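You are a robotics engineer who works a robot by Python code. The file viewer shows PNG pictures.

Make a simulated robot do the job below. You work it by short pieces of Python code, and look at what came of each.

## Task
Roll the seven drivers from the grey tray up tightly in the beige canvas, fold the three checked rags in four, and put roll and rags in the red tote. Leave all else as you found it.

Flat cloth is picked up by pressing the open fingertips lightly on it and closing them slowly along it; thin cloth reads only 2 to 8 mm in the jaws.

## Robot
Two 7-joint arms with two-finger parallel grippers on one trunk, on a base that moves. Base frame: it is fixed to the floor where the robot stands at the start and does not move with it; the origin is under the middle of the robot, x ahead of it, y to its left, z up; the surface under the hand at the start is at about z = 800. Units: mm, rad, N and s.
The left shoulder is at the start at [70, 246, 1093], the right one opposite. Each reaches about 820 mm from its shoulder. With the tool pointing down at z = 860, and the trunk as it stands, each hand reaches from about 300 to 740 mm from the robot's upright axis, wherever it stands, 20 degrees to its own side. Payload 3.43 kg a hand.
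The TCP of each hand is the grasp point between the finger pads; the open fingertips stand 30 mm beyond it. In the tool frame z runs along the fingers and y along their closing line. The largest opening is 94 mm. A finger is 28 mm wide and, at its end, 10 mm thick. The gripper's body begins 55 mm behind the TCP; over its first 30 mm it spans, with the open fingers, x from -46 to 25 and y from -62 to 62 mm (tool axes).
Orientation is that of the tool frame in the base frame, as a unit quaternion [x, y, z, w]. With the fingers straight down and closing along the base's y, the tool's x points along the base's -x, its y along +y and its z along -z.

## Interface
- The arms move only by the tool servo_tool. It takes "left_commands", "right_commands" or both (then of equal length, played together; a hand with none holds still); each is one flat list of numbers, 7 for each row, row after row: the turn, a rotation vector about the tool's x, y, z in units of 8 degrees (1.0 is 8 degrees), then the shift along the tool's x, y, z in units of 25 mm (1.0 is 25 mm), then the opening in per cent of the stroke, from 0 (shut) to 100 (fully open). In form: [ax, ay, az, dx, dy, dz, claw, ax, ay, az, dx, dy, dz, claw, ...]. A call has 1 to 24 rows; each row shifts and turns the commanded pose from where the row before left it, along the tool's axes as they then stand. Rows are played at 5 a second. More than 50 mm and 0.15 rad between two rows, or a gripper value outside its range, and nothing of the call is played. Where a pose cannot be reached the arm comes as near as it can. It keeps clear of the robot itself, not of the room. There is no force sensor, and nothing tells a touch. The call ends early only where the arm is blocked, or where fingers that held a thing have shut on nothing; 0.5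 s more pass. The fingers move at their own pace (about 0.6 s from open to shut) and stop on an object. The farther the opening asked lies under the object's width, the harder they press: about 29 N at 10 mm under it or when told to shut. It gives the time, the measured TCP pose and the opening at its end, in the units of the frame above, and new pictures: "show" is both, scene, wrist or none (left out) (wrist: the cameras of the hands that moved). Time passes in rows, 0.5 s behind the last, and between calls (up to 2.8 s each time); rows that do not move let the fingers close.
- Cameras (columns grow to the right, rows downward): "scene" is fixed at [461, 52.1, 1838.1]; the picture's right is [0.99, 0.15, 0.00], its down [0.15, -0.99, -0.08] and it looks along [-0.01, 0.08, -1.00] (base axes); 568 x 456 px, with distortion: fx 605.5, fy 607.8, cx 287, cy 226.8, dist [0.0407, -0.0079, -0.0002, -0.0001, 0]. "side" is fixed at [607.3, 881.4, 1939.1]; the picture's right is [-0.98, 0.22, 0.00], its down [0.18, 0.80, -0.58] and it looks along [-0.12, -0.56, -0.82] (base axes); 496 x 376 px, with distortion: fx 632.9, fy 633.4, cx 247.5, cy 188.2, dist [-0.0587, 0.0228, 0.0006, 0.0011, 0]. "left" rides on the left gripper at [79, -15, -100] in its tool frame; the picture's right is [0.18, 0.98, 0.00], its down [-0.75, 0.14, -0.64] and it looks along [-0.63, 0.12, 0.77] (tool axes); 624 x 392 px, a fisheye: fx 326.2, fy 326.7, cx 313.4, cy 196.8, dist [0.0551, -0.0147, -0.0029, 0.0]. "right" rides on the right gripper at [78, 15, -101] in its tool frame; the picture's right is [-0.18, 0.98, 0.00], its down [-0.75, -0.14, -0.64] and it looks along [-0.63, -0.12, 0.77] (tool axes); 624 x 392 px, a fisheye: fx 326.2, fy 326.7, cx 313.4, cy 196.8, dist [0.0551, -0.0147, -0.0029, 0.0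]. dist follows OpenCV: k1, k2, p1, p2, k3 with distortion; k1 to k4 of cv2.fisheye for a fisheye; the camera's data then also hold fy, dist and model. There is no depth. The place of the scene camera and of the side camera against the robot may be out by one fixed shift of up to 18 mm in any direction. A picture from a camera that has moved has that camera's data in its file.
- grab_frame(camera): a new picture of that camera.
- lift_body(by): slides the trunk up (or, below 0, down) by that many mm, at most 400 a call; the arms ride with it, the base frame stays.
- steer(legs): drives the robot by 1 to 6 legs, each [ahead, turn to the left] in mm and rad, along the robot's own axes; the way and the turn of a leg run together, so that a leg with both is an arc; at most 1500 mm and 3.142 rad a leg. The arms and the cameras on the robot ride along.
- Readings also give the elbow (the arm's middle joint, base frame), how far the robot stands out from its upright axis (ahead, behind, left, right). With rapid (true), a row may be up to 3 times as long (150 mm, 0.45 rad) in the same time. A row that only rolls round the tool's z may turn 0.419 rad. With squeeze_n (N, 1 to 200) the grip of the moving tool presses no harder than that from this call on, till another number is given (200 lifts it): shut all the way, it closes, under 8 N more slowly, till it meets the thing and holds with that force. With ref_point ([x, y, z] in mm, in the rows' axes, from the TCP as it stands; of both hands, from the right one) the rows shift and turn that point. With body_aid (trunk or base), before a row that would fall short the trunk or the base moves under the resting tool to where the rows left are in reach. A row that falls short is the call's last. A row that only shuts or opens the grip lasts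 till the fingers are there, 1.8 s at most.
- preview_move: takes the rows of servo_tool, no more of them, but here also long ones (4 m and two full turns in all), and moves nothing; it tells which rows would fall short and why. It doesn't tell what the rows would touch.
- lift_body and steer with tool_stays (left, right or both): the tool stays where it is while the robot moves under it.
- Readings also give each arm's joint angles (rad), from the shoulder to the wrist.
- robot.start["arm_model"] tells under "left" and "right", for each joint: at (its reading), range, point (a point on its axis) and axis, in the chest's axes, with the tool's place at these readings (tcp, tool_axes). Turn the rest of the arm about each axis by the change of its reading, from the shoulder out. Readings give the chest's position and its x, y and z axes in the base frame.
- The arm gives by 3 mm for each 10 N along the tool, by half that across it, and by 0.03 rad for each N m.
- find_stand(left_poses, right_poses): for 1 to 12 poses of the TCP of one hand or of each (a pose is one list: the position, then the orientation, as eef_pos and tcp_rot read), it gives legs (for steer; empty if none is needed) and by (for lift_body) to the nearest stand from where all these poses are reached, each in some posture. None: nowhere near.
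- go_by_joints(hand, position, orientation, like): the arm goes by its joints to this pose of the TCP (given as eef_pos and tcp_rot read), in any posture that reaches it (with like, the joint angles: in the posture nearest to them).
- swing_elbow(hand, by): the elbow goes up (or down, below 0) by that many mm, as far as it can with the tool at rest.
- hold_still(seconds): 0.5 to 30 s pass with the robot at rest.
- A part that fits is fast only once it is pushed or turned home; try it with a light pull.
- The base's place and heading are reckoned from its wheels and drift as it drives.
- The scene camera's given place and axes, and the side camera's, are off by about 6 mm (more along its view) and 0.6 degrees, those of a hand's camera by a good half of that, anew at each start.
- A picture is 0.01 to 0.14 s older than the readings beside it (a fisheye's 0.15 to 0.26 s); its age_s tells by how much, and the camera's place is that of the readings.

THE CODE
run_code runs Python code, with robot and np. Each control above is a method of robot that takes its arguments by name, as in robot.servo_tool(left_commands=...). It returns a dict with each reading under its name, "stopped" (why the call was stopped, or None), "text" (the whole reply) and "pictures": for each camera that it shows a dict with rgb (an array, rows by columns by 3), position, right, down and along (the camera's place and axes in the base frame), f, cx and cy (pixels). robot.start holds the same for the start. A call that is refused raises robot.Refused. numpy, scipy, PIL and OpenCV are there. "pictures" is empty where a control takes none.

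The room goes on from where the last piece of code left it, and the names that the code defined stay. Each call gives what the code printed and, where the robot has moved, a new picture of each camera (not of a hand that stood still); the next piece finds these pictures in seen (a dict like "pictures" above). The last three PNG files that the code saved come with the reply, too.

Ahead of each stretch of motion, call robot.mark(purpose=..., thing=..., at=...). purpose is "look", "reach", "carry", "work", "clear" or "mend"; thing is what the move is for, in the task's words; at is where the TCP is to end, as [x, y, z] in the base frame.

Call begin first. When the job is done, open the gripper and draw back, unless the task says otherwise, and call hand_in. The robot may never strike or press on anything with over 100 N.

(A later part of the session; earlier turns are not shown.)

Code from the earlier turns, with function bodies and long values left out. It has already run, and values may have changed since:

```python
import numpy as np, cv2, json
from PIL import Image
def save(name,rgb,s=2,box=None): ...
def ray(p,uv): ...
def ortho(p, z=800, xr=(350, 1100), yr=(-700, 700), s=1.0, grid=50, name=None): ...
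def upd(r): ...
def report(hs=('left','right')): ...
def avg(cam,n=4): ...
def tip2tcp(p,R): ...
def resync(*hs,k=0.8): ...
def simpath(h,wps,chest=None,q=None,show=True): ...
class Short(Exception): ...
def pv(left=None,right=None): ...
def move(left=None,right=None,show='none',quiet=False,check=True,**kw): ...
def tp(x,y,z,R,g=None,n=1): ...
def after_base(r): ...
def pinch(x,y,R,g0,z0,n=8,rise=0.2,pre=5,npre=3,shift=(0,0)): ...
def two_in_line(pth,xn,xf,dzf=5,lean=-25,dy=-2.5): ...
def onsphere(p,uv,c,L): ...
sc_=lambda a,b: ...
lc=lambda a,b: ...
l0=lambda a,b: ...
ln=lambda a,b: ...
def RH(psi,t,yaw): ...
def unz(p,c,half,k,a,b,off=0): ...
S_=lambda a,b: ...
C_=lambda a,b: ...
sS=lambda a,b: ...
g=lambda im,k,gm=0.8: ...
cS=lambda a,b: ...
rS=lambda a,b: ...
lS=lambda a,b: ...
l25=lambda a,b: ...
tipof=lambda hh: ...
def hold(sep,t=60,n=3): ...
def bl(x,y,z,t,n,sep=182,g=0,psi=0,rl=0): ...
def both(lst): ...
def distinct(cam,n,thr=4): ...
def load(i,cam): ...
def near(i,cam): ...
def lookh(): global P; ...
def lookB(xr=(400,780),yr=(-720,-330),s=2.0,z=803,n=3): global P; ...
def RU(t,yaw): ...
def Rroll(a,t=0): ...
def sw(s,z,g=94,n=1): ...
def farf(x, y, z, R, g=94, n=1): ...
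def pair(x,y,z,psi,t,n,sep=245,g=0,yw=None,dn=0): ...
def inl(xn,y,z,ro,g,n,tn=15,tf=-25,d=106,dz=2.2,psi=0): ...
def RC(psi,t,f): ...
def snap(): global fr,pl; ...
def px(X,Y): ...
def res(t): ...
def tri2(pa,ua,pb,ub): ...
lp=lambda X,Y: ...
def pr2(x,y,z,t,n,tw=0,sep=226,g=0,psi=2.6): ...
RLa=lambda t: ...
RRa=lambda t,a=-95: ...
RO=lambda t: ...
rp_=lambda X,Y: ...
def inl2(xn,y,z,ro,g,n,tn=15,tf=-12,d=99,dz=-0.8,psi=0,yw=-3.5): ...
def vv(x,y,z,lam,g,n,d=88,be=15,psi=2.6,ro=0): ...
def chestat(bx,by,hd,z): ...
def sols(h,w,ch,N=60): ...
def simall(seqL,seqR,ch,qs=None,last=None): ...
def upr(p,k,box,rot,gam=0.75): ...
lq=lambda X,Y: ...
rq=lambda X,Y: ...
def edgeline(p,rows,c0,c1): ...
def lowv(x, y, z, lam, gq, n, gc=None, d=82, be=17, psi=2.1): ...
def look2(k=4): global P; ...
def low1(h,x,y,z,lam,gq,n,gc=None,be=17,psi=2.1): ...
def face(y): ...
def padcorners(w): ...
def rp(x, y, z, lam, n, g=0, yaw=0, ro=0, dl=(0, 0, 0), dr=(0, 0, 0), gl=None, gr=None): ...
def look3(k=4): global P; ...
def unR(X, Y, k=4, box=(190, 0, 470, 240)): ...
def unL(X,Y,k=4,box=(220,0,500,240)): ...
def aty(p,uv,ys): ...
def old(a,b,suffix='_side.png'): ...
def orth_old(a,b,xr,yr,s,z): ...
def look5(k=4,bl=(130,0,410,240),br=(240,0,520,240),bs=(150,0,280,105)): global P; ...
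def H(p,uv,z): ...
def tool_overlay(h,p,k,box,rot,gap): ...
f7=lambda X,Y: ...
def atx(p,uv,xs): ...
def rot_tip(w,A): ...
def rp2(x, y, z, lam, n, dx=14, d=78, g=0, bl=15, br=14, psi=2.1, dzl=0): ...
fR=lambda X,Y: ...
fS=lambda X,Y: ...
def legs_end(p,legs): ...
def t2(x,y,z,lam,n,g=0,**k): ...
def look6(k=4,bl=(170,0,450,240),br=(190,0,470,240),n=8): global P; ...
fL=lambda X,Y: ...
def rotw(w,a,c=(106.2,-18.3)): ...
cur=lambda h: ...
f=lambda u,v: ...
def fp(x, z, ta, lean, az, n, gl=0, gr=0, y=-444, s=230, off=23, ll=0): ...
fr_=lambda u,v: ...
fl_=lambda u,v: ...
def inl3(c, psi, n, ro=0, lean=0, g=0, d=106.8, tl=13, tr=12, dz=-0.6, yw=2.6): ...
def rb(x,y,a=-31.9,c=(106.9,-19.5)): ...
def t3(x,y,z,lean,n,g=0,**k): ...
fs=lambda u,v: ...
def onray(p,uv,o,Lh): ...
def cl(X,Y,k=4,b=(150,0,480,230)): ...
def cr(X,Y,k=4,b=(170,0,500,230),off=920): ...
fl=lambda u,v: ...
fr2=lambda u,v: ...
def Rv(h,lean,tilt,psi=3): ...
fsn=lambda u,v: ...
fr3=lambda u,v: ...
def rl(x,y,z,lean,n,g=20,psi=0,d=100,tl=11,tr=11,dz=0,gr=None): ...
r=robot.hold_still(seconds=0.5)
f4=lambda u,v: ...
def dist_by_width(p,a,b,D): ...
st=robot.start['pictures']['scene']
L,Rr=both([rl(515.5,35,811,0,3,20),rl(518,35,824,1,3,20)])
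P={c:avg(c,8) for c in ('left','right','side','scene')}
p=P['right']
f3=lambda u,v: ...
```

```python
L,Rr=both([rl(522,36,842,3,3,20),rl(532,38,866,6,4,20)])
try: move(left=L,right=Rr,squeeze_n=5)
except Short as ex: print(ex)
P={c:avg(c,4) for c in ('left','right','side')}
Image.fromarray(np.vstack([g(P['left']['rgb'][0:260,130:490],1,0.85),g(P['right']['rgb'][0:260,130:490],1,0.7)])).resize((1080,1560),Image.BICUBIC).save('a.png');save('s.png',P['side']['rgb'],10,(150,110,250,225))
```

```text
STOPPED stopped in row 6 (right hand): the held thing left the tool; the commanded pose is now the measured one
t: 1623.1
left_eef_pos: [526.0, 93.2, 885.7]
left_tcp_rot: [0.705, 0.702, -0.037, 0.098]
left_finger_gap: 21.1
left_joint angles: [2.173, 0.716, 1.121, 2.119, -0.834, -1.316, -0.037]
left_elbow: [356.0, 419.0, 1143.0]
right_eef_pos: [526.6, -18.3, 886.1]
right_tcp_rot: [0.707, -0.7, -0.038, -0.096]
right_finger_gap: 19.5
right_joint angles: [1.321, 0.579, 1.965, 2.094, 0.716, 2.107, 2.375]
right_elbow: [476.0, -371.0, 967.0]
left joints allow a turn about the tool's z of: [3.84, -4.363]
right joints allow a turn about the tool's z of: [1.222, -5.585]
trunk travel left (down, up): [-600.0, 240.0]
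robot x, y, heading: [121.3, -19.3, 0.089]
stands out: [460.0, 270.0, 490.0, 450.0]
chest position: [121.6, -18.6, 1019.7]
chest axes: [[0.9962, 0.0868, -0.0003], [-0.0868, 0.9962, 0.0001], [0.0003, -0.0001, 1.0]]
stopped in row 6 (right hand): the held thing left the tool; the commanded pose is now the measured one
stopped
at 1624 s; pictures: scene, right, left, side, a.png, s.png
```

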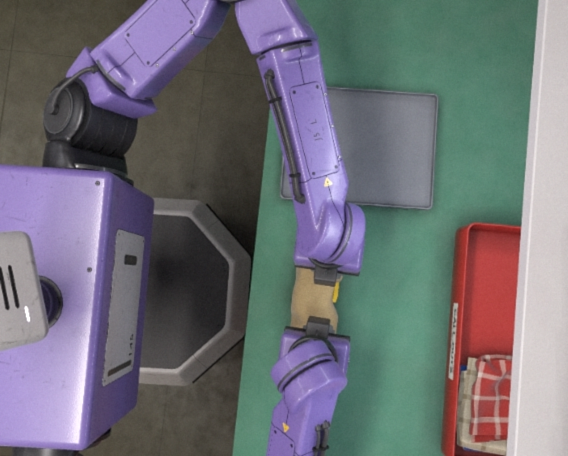

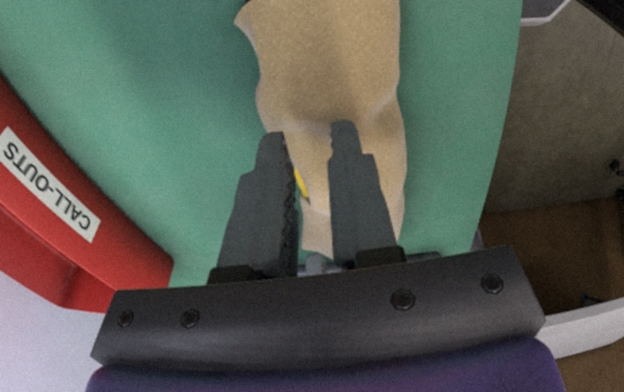

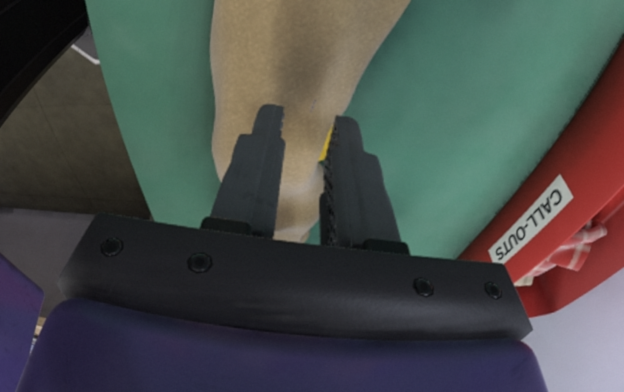

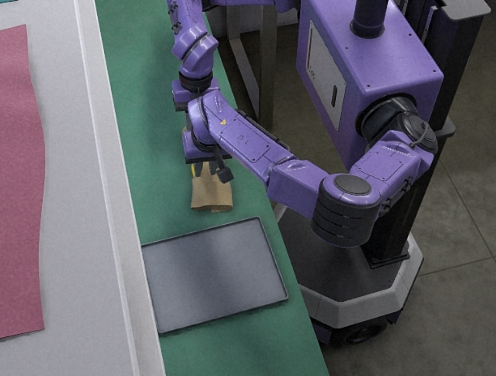

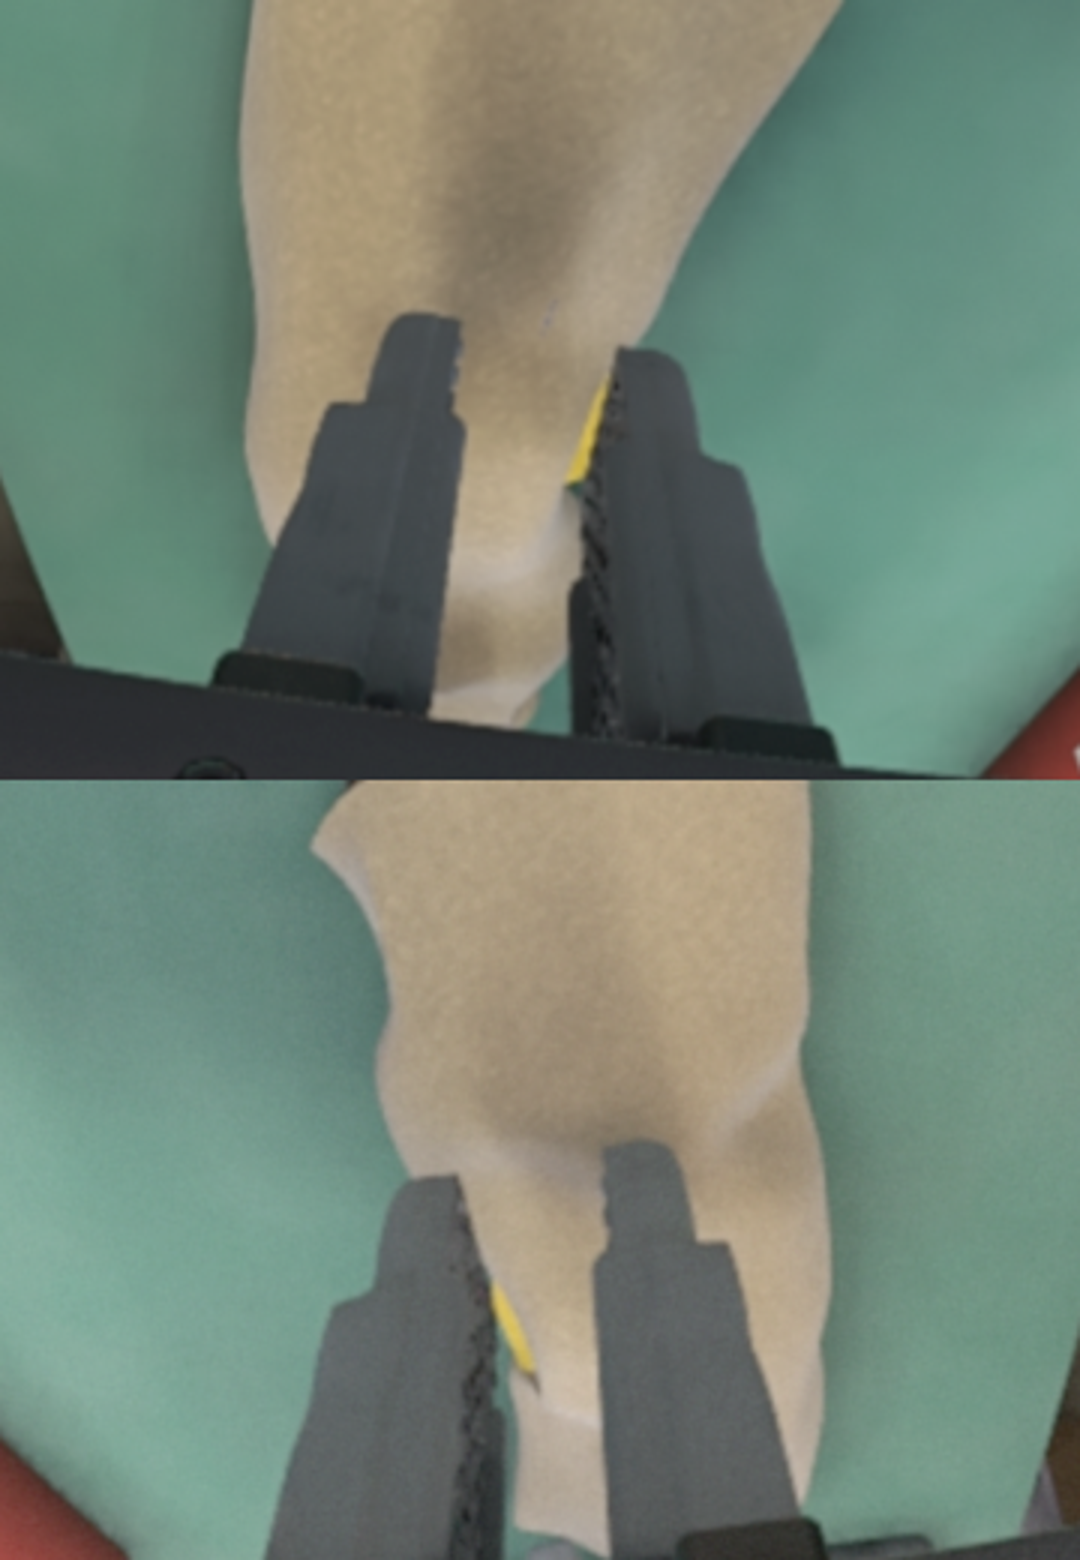

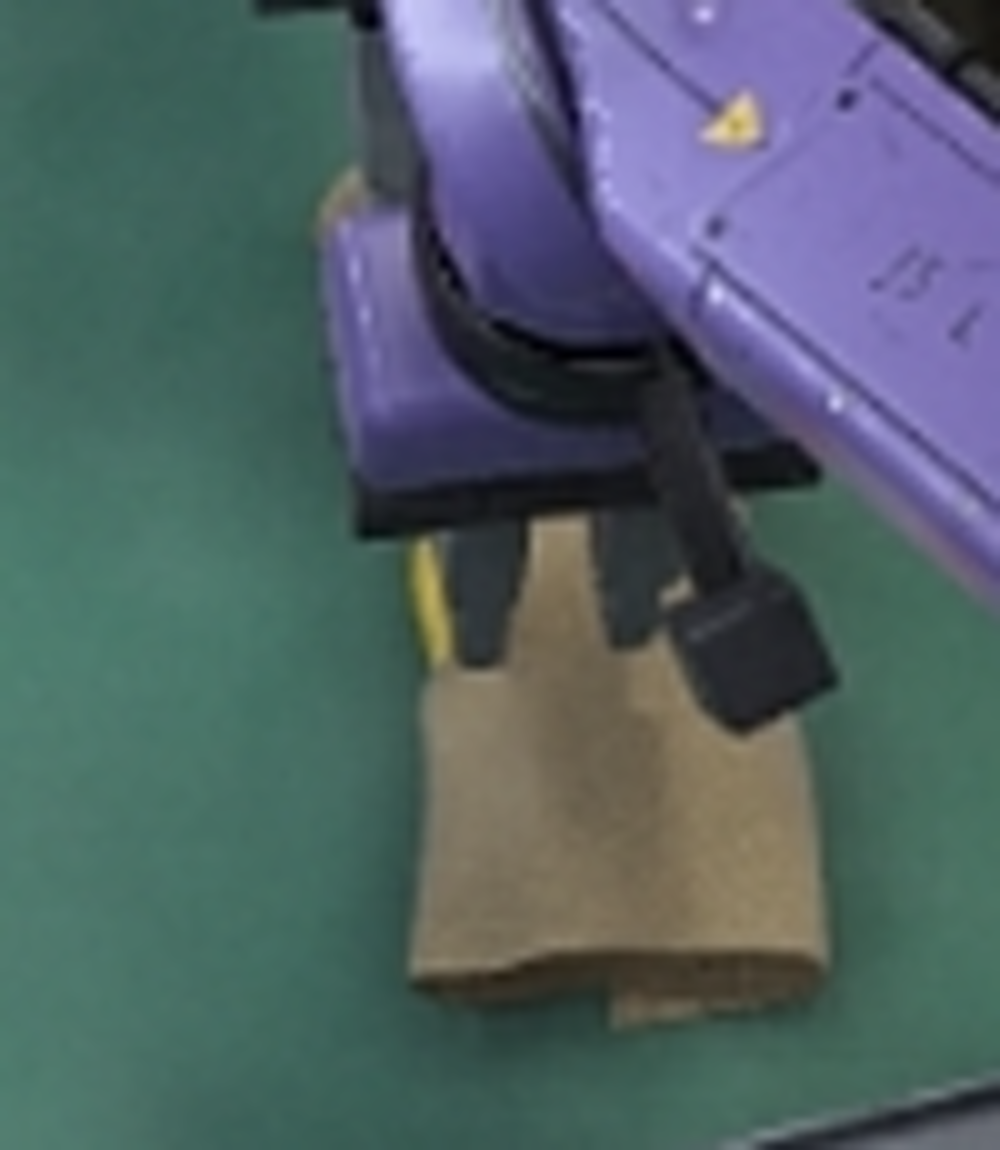

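```python
resync('left','right',k=1)
L=[tp(528,125,880,Rv('left',3,8,0),60,3),tp(525,205,880,Rv('left',0,3,0),70,4)]
Rr=[tp(528,-50,880,Rv('right',3,8,0),60,3),tp(525,-135,880,Rv('right',0,3,0),70,4)]
robot.mark(purpose='mend',thing='beige canvas roll',at=[525,-137,910])
move(left=L,right=Rr,squeeze_n=200);resync('left','right',k=1)
P={c:avg(c,10) for c in ('left','right','side','scene')};PD=dict(P)
sc=dict(P['scene']);sc['position']=np.array(sc['position'])+np.array([4,7,0])
Image.fromarray(ortho(sc,820,(440,590),(-120,190),5,grid=20)).save('c.png')
Image.fromarray(np.vstack([g(P['left']['rgb'][80:250,200:430],1,0.7),g(P['right']['rgb'][80:250,190:420],1,0.6)])).resize((1150,1700),Image.BICUBIC).save('a.png');save('s.png',P['side']['rgb'],10,(160,110,260,225))
```

```text
rows 7 t 1625.8
left pos [524.5 206.8 909.5] err [-0.5  0.2 -0.5] angerr 0.002 gap 70.1 q [2.309, 0.944, 1.009, 2.1, -0.649, -1.66, -0.157] elbow [301.0, 465.0, 1136.0]
right pos [ 524.  -136.1  910.1] err [-1.   0.5  0.1] angerr 0.004 gap 70.7 q [1.436, 0.915, 1.965, 2.189, 0.864, 2.269, 2.112] elbow [428.0, -453.0, 1004.0]
at 1626 s; pictures: scene, right, left, side, c.png, a.png, s.png
```

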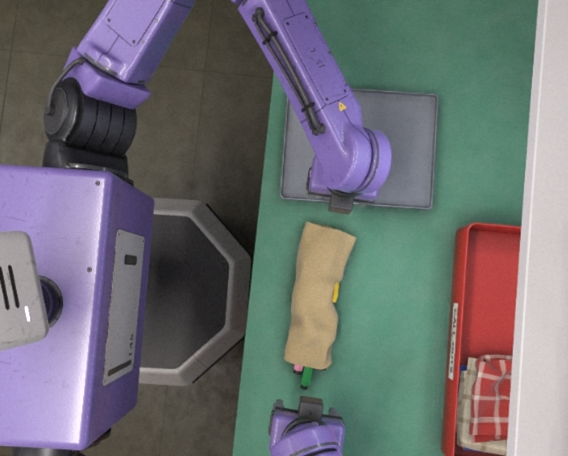

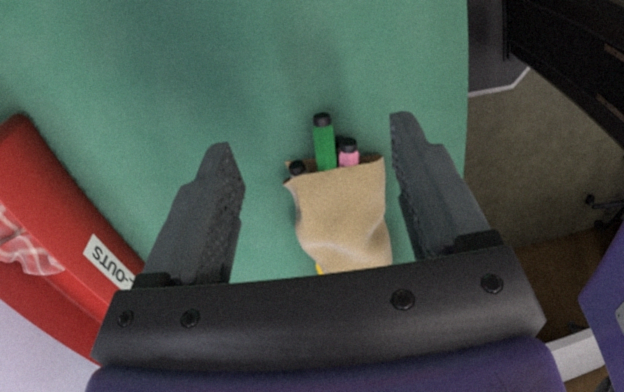

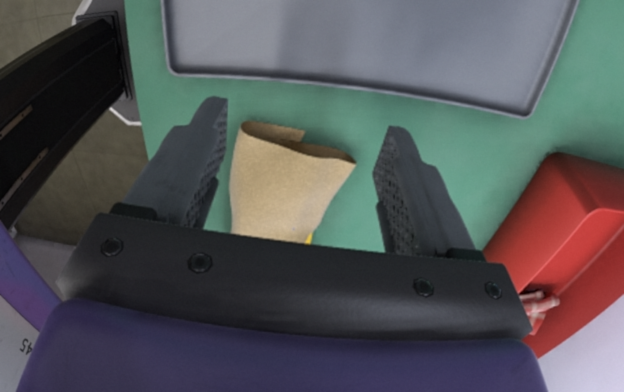

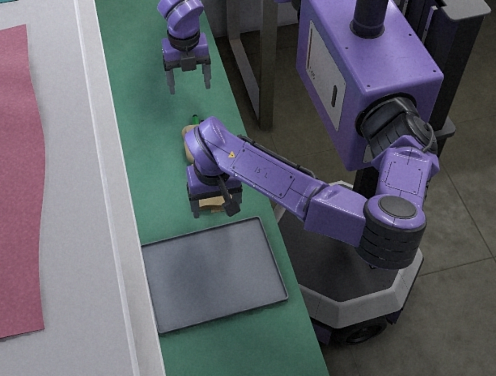

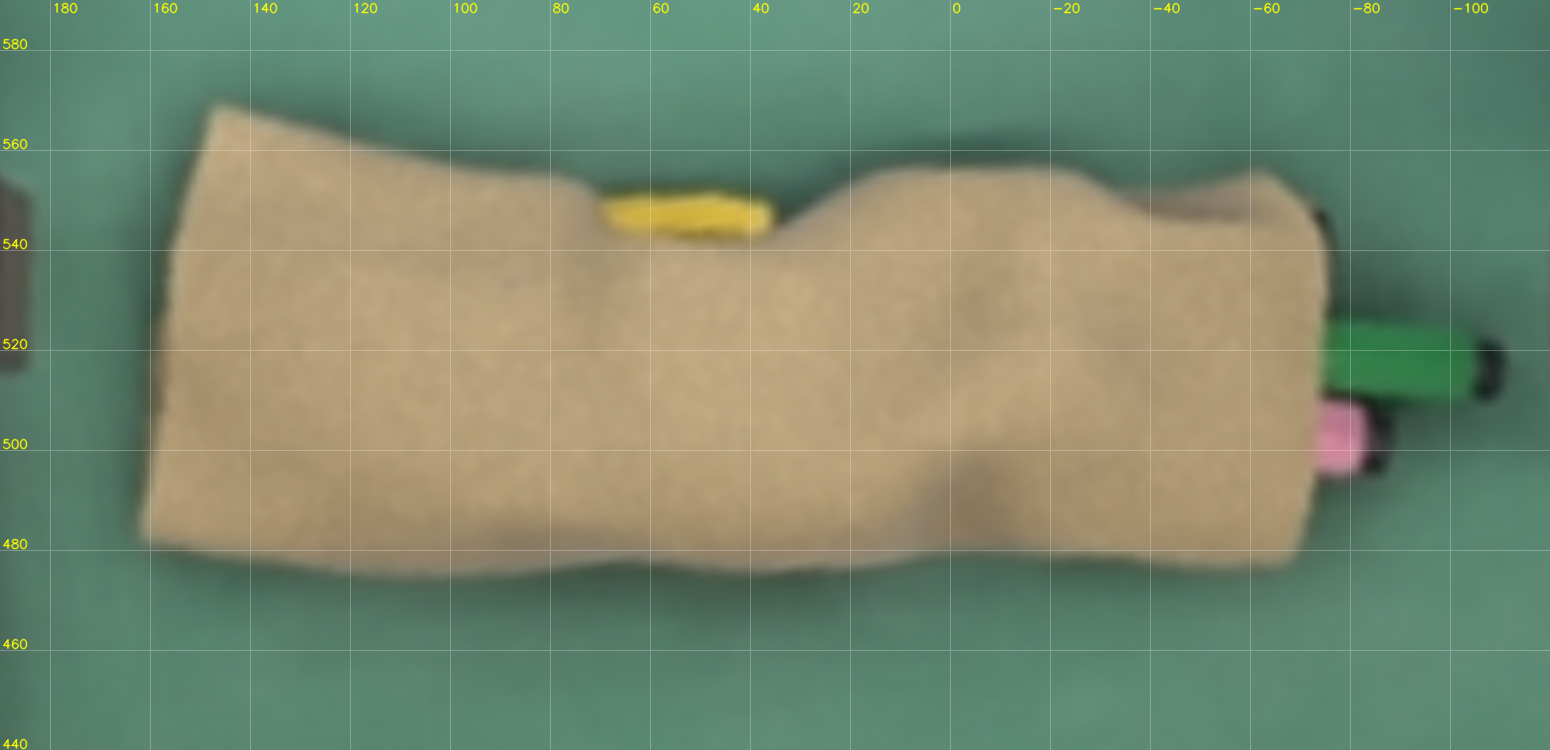

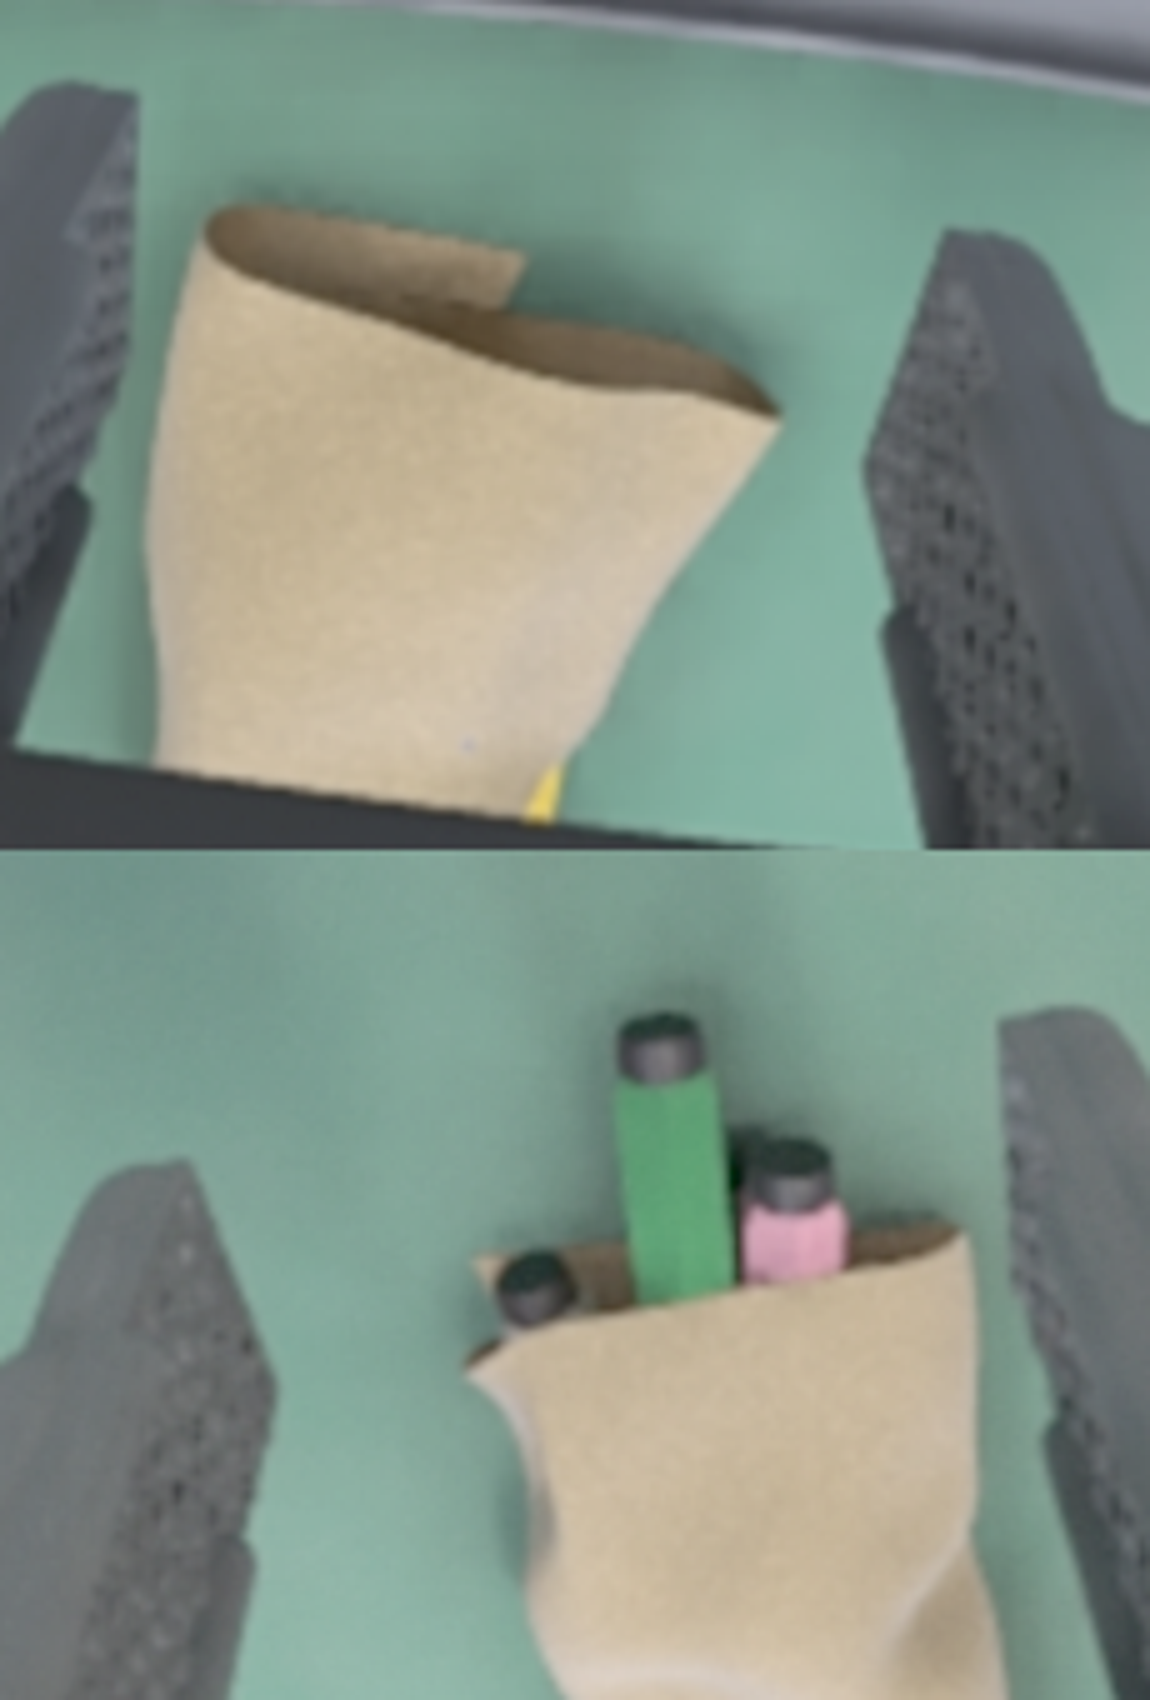

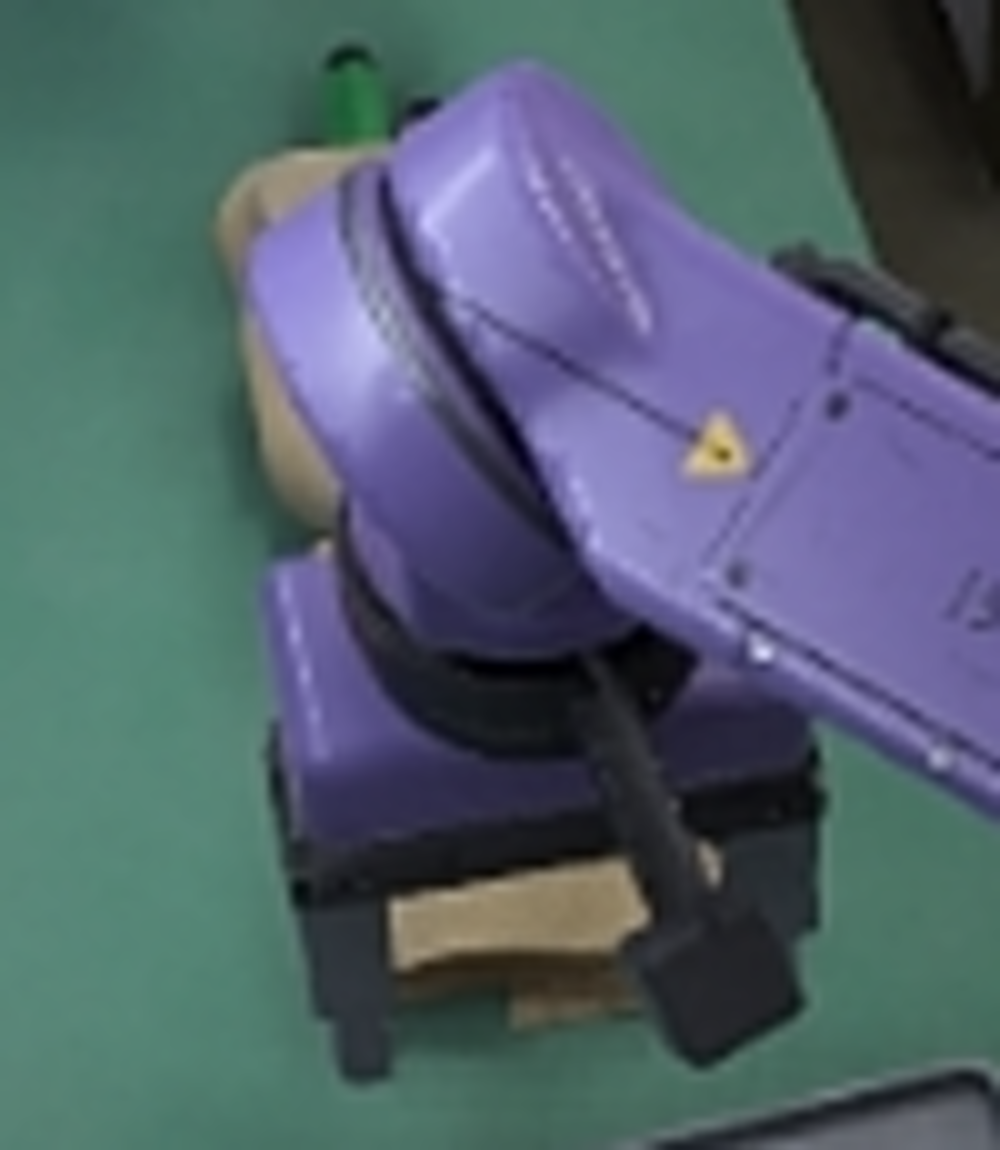

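```python
L=[tp(528,195,850,Rv('left',0,25,0),96,4),tp(528,182,830,Rv('left',0,45,0),96,4)]
Rr=[tp(518,-132,850,Rv('right',0,22,0),90,4),tp(516,-125,826,Rv('right',0,42,0),90,4)]
print(pv(L,Rr));q=simpath('left',L[-1:]);q=simpath('right',Rr[-1:])
robot.mark(purpose='look',thing='beige canvas roll',at=[528,203,851])
move(left=L,right=Rr);resync('left','right',k=1)
P={c:avg(c,14) for c in ('left','right')};PE=dict(P)
save('l.png',g(P['left']['rgb'],1,0.55)[::-1,::-1],7,(624-430,392-200,624-200,392-70));save('r.png',g(P['right']['rgb'],1,0.5)[::-1,::-1],7,(624-430,392-210,624-200,392-80))
```

```text
every row is in reach
left [528. 203. 851.] err 0.0 0.000 [ 1.93  1.3   1.08  2.06 -0.5  -1.17 -0.89] elbow [ 247.  512. 1042.] wrist [528. 338. 986.]
right [ 516. -145.  848.] err 0.0 0.000 [0.67 1.37 2.41 2.32 1.53 1.23 2.09] elbow [ 302. -531.  971.] wrist [ 516. -272.  990.]
rows 8 t 1628.1
left pos [528.6 203.2 851.3] err [ 0.6 -0.   0.1] angerr 0.005 gap 94.1 q [1.951, 1.292, 1.058, 2.056, -0.497, -1.169, -0.887] elbow [248.0, 512.0, 1045.0]
right pos [ 516.6 -145.6  848.7] err [ 0.6 -0.5  0.4] angerr 0.006 gap 89.8 q [0.935, 1.408, 2.126, 2.325, 1.592, 1.164, 2.094] elbow [303.0, -533.0, 990.0]
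at 1628 s; pictures: scene, right, left, side, l.png, r.png
```

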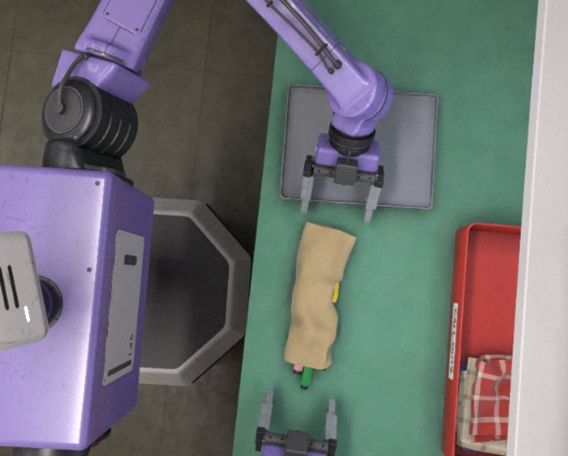

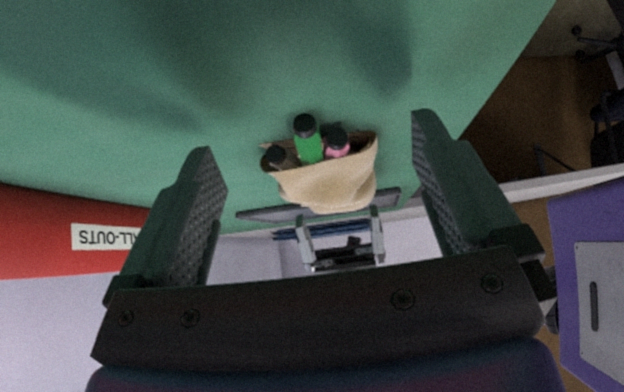

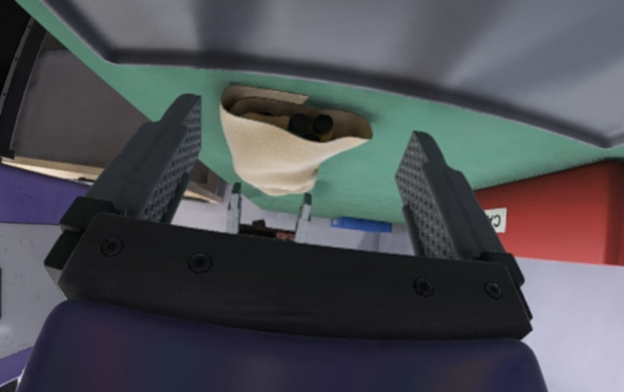

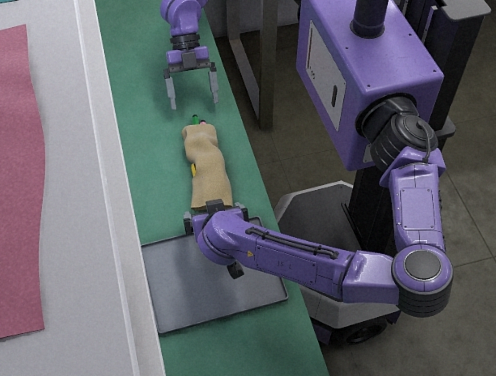

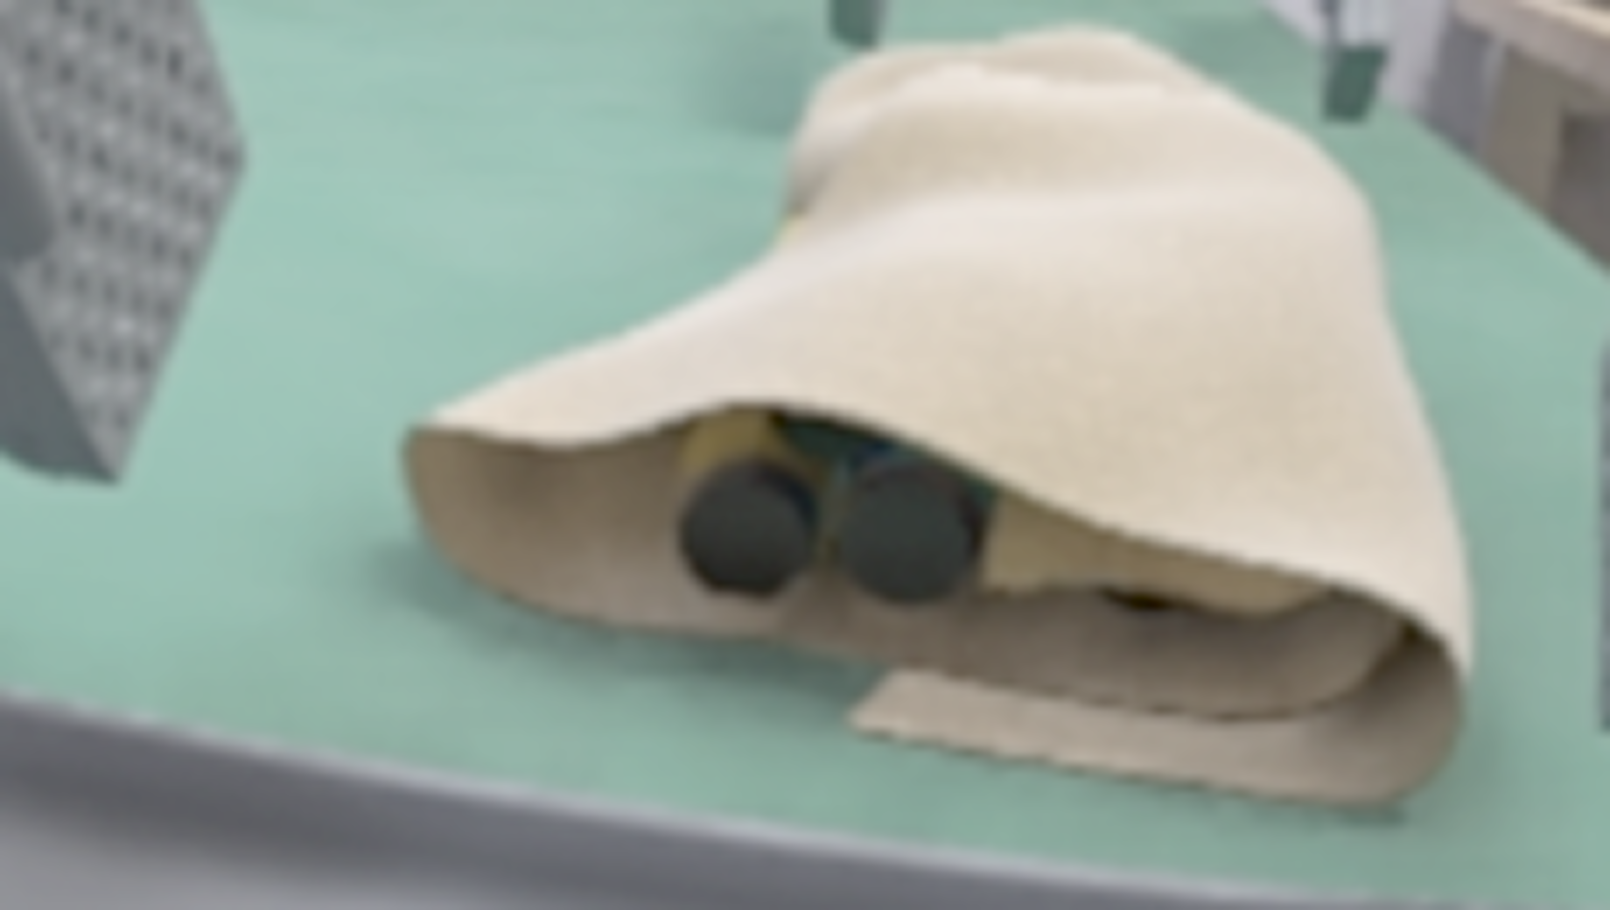

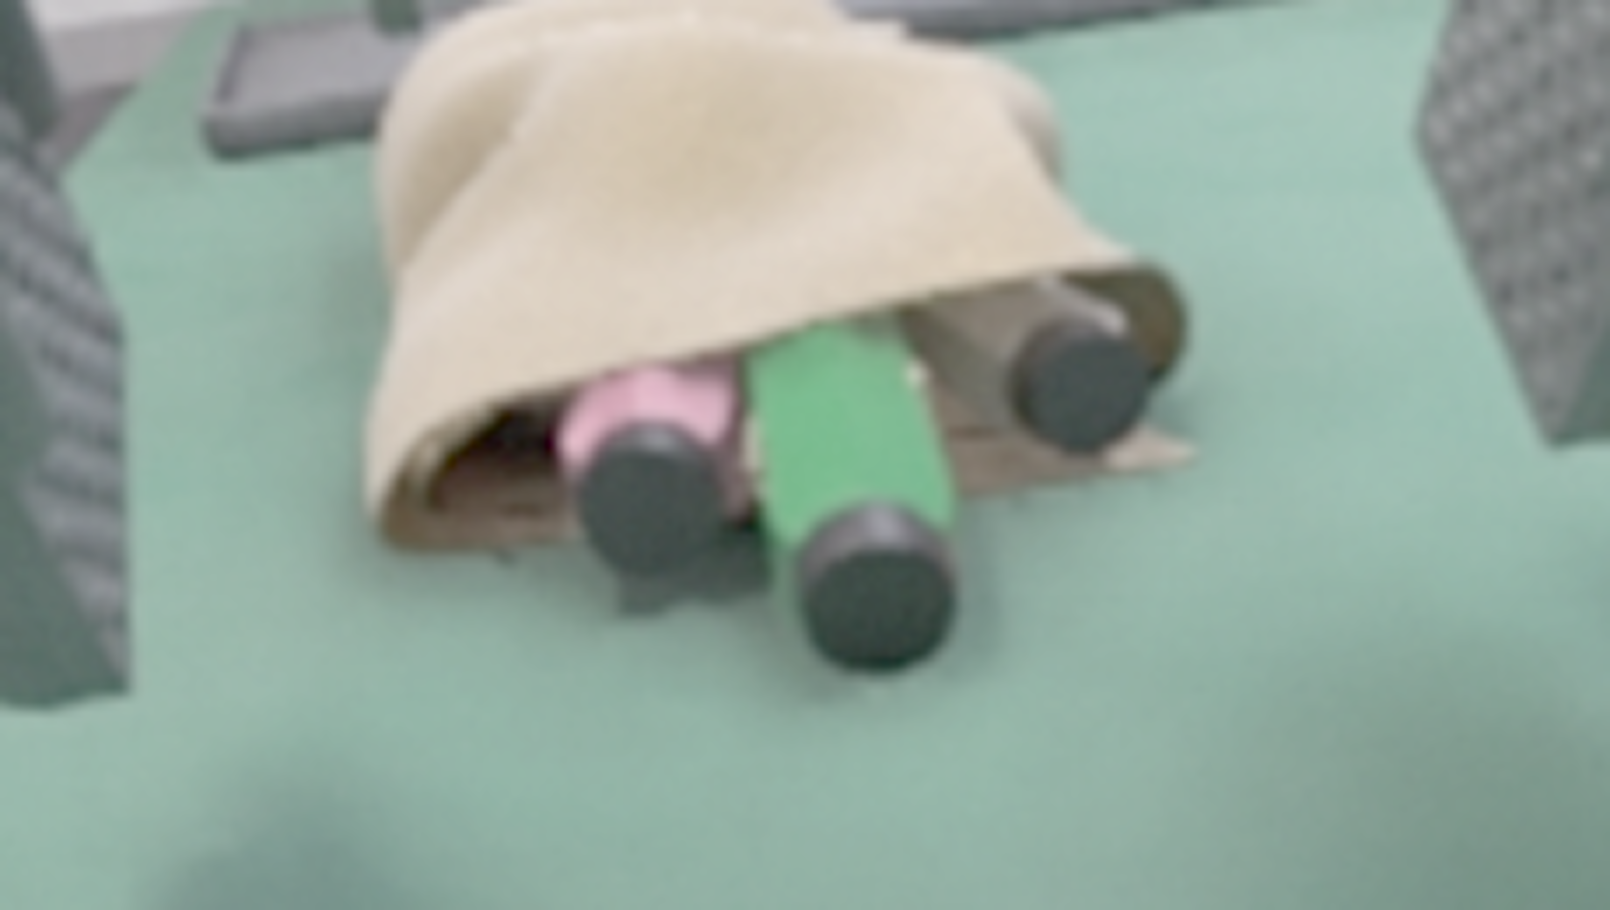

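```python
import time, inspect
P={c:avg(c,8) for c in ('scene','side','left','right')}
report()
a=ortho(P['scene'],820,(430,620),(-170,230),3,grid=50)
b=ortho(P['side'],820,(430,620),(-170,230),3,grid=50)
Image.fromarray(np.vstack([a,b])).save('a.png')
save('b.png',g(P['left']['rgb'],1,0.8),2)
save('c.png',g(P['right']['rgb'],1,0.8),2)
```

```text
left pos [528.6 203.2 851.3] err [0. 0. 0.] angerr 0.002 gap 94.1 q [1.951, 1.292, 1.058, 2.056, -0.497, -1.169, -0.887] elbow [248.0, 512.0, 1045.0]
right pos [ 516.6 -145.6  848.7] err [0. 0. 0.] angerr 0.003 gap 89.8 q [0.935, 1.408, 2.126, 2.325, 1.592, 1.164, 2.094] elbow [303.0, -533.0, 990.0]
at 1628 s; pictures: a.png, b.png, c.png
```

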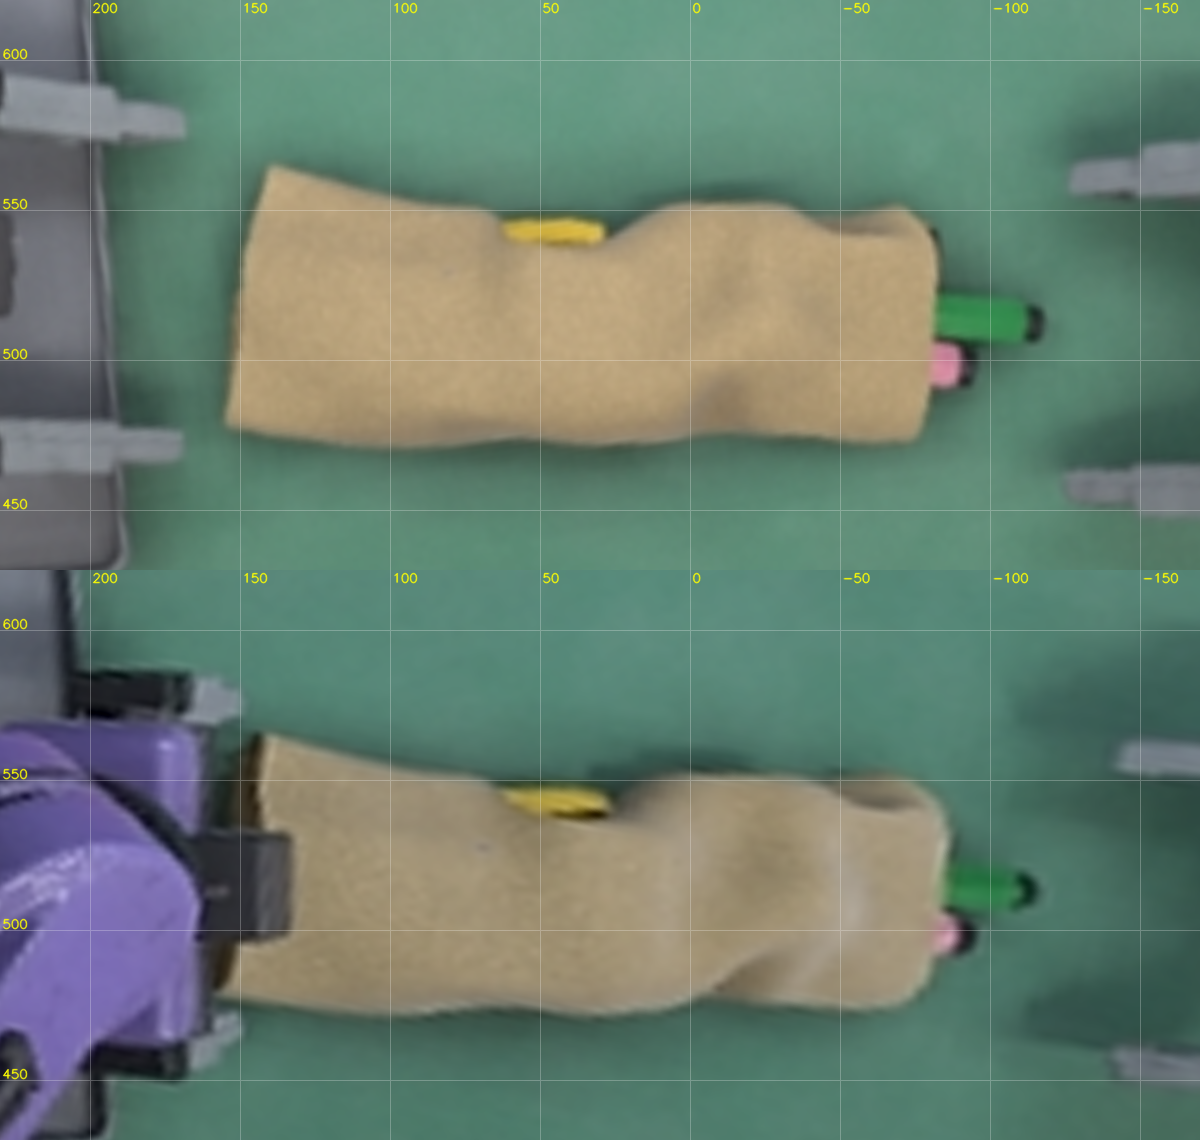

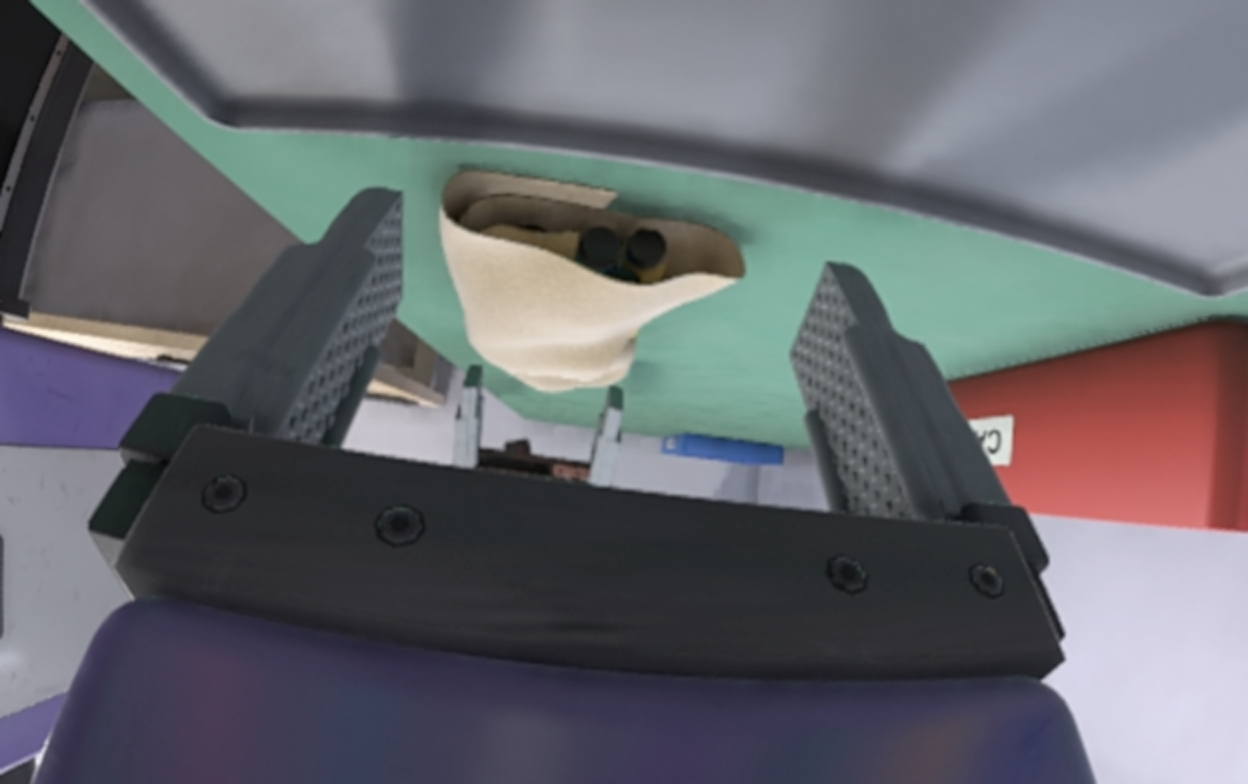

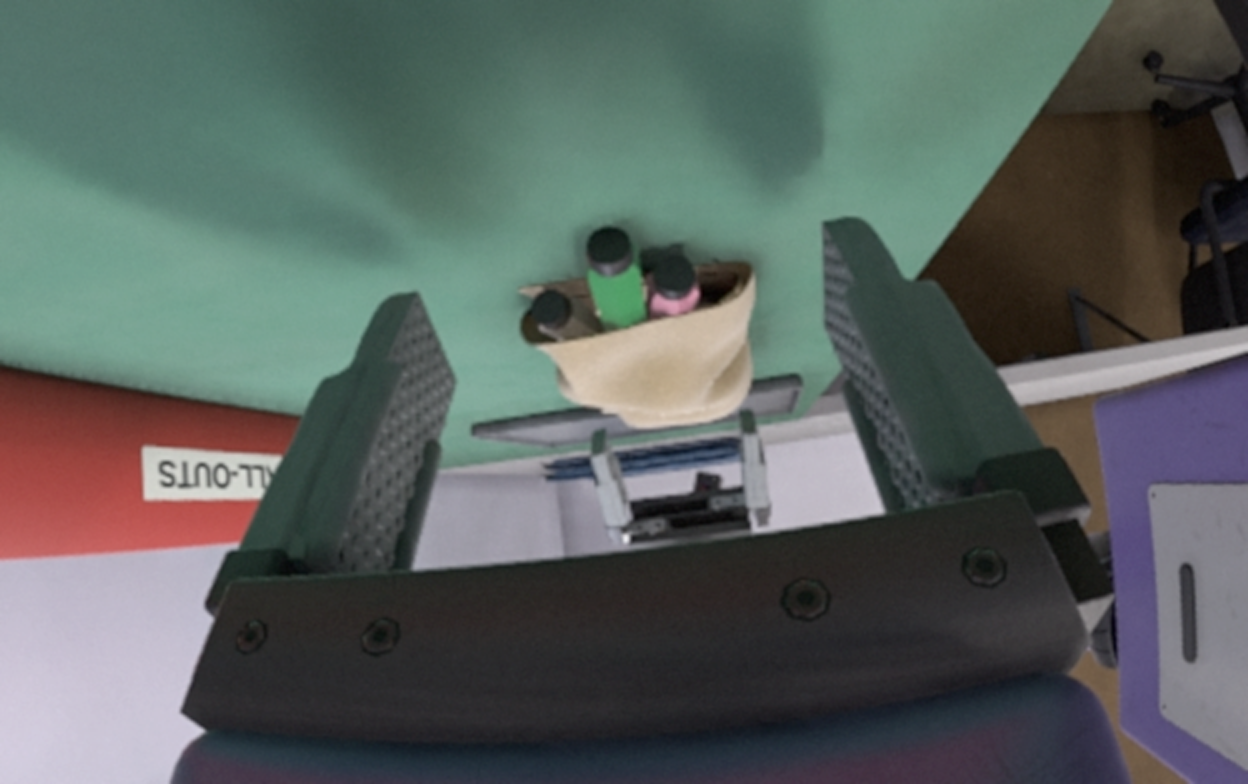

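```python
pr=P['right']
print(dist_by_width(pr,(588/2,246/2),(632/2,246/2),12),dist_by_width(pr,(652/2,275/2),(694/2,275/2),12),dist_by_width(pr,(532/2,308/2),(571/2,308/2),12))
R10=Rv('right',0,10,3)
robot.mark(purpose='mend',thing='green and pink drivers in the roll',at=[float(v) for v in tip2tcp([509.5,-84,805],R10)])
Rr=[tp(513,-134,820,Rv('right',0,24,2),40,4),tp(511.5,-131,806,R10,6,4),tp(511,-122,805,R10,6,2),tp(510.3,-103,805,R10,6,5)]
try:
    move(right=Rr)
except Short as e: print(e)
def top(xr=(440,600),yr=(-150,210),z=815,s=3,cams=('scene','side'),n=5):
    global P
    P={c:avg(c,n) for c in ('scene','side','left','right')}
    Image.fromarray(np.vstack([ortho(P[c],z,xr,yr,s,grid=50) for c in cams])).save('a.png')
top()
save('c.png',g(P['right']['rgb'],1,0.8),2,(120,0,520,260))
```

```text
[ 520.9 -101.5  802.9] [505.5 -89.2 810. ] [544.1 -79.3 810.8]
rows 15 t 1631.6
right pos [ 510.4 -108.3  833.8] err [-0.2 -0.1 -0.7] angerr 0.002 gap 5.0 q [1.258, 0.946, 1.888, 2.265, 0.901, 1.902, 2.281] elbow [417.0, -459.0, 970.0]
at 1635 s; pictures: scene, right, side, a.png, c.png
```

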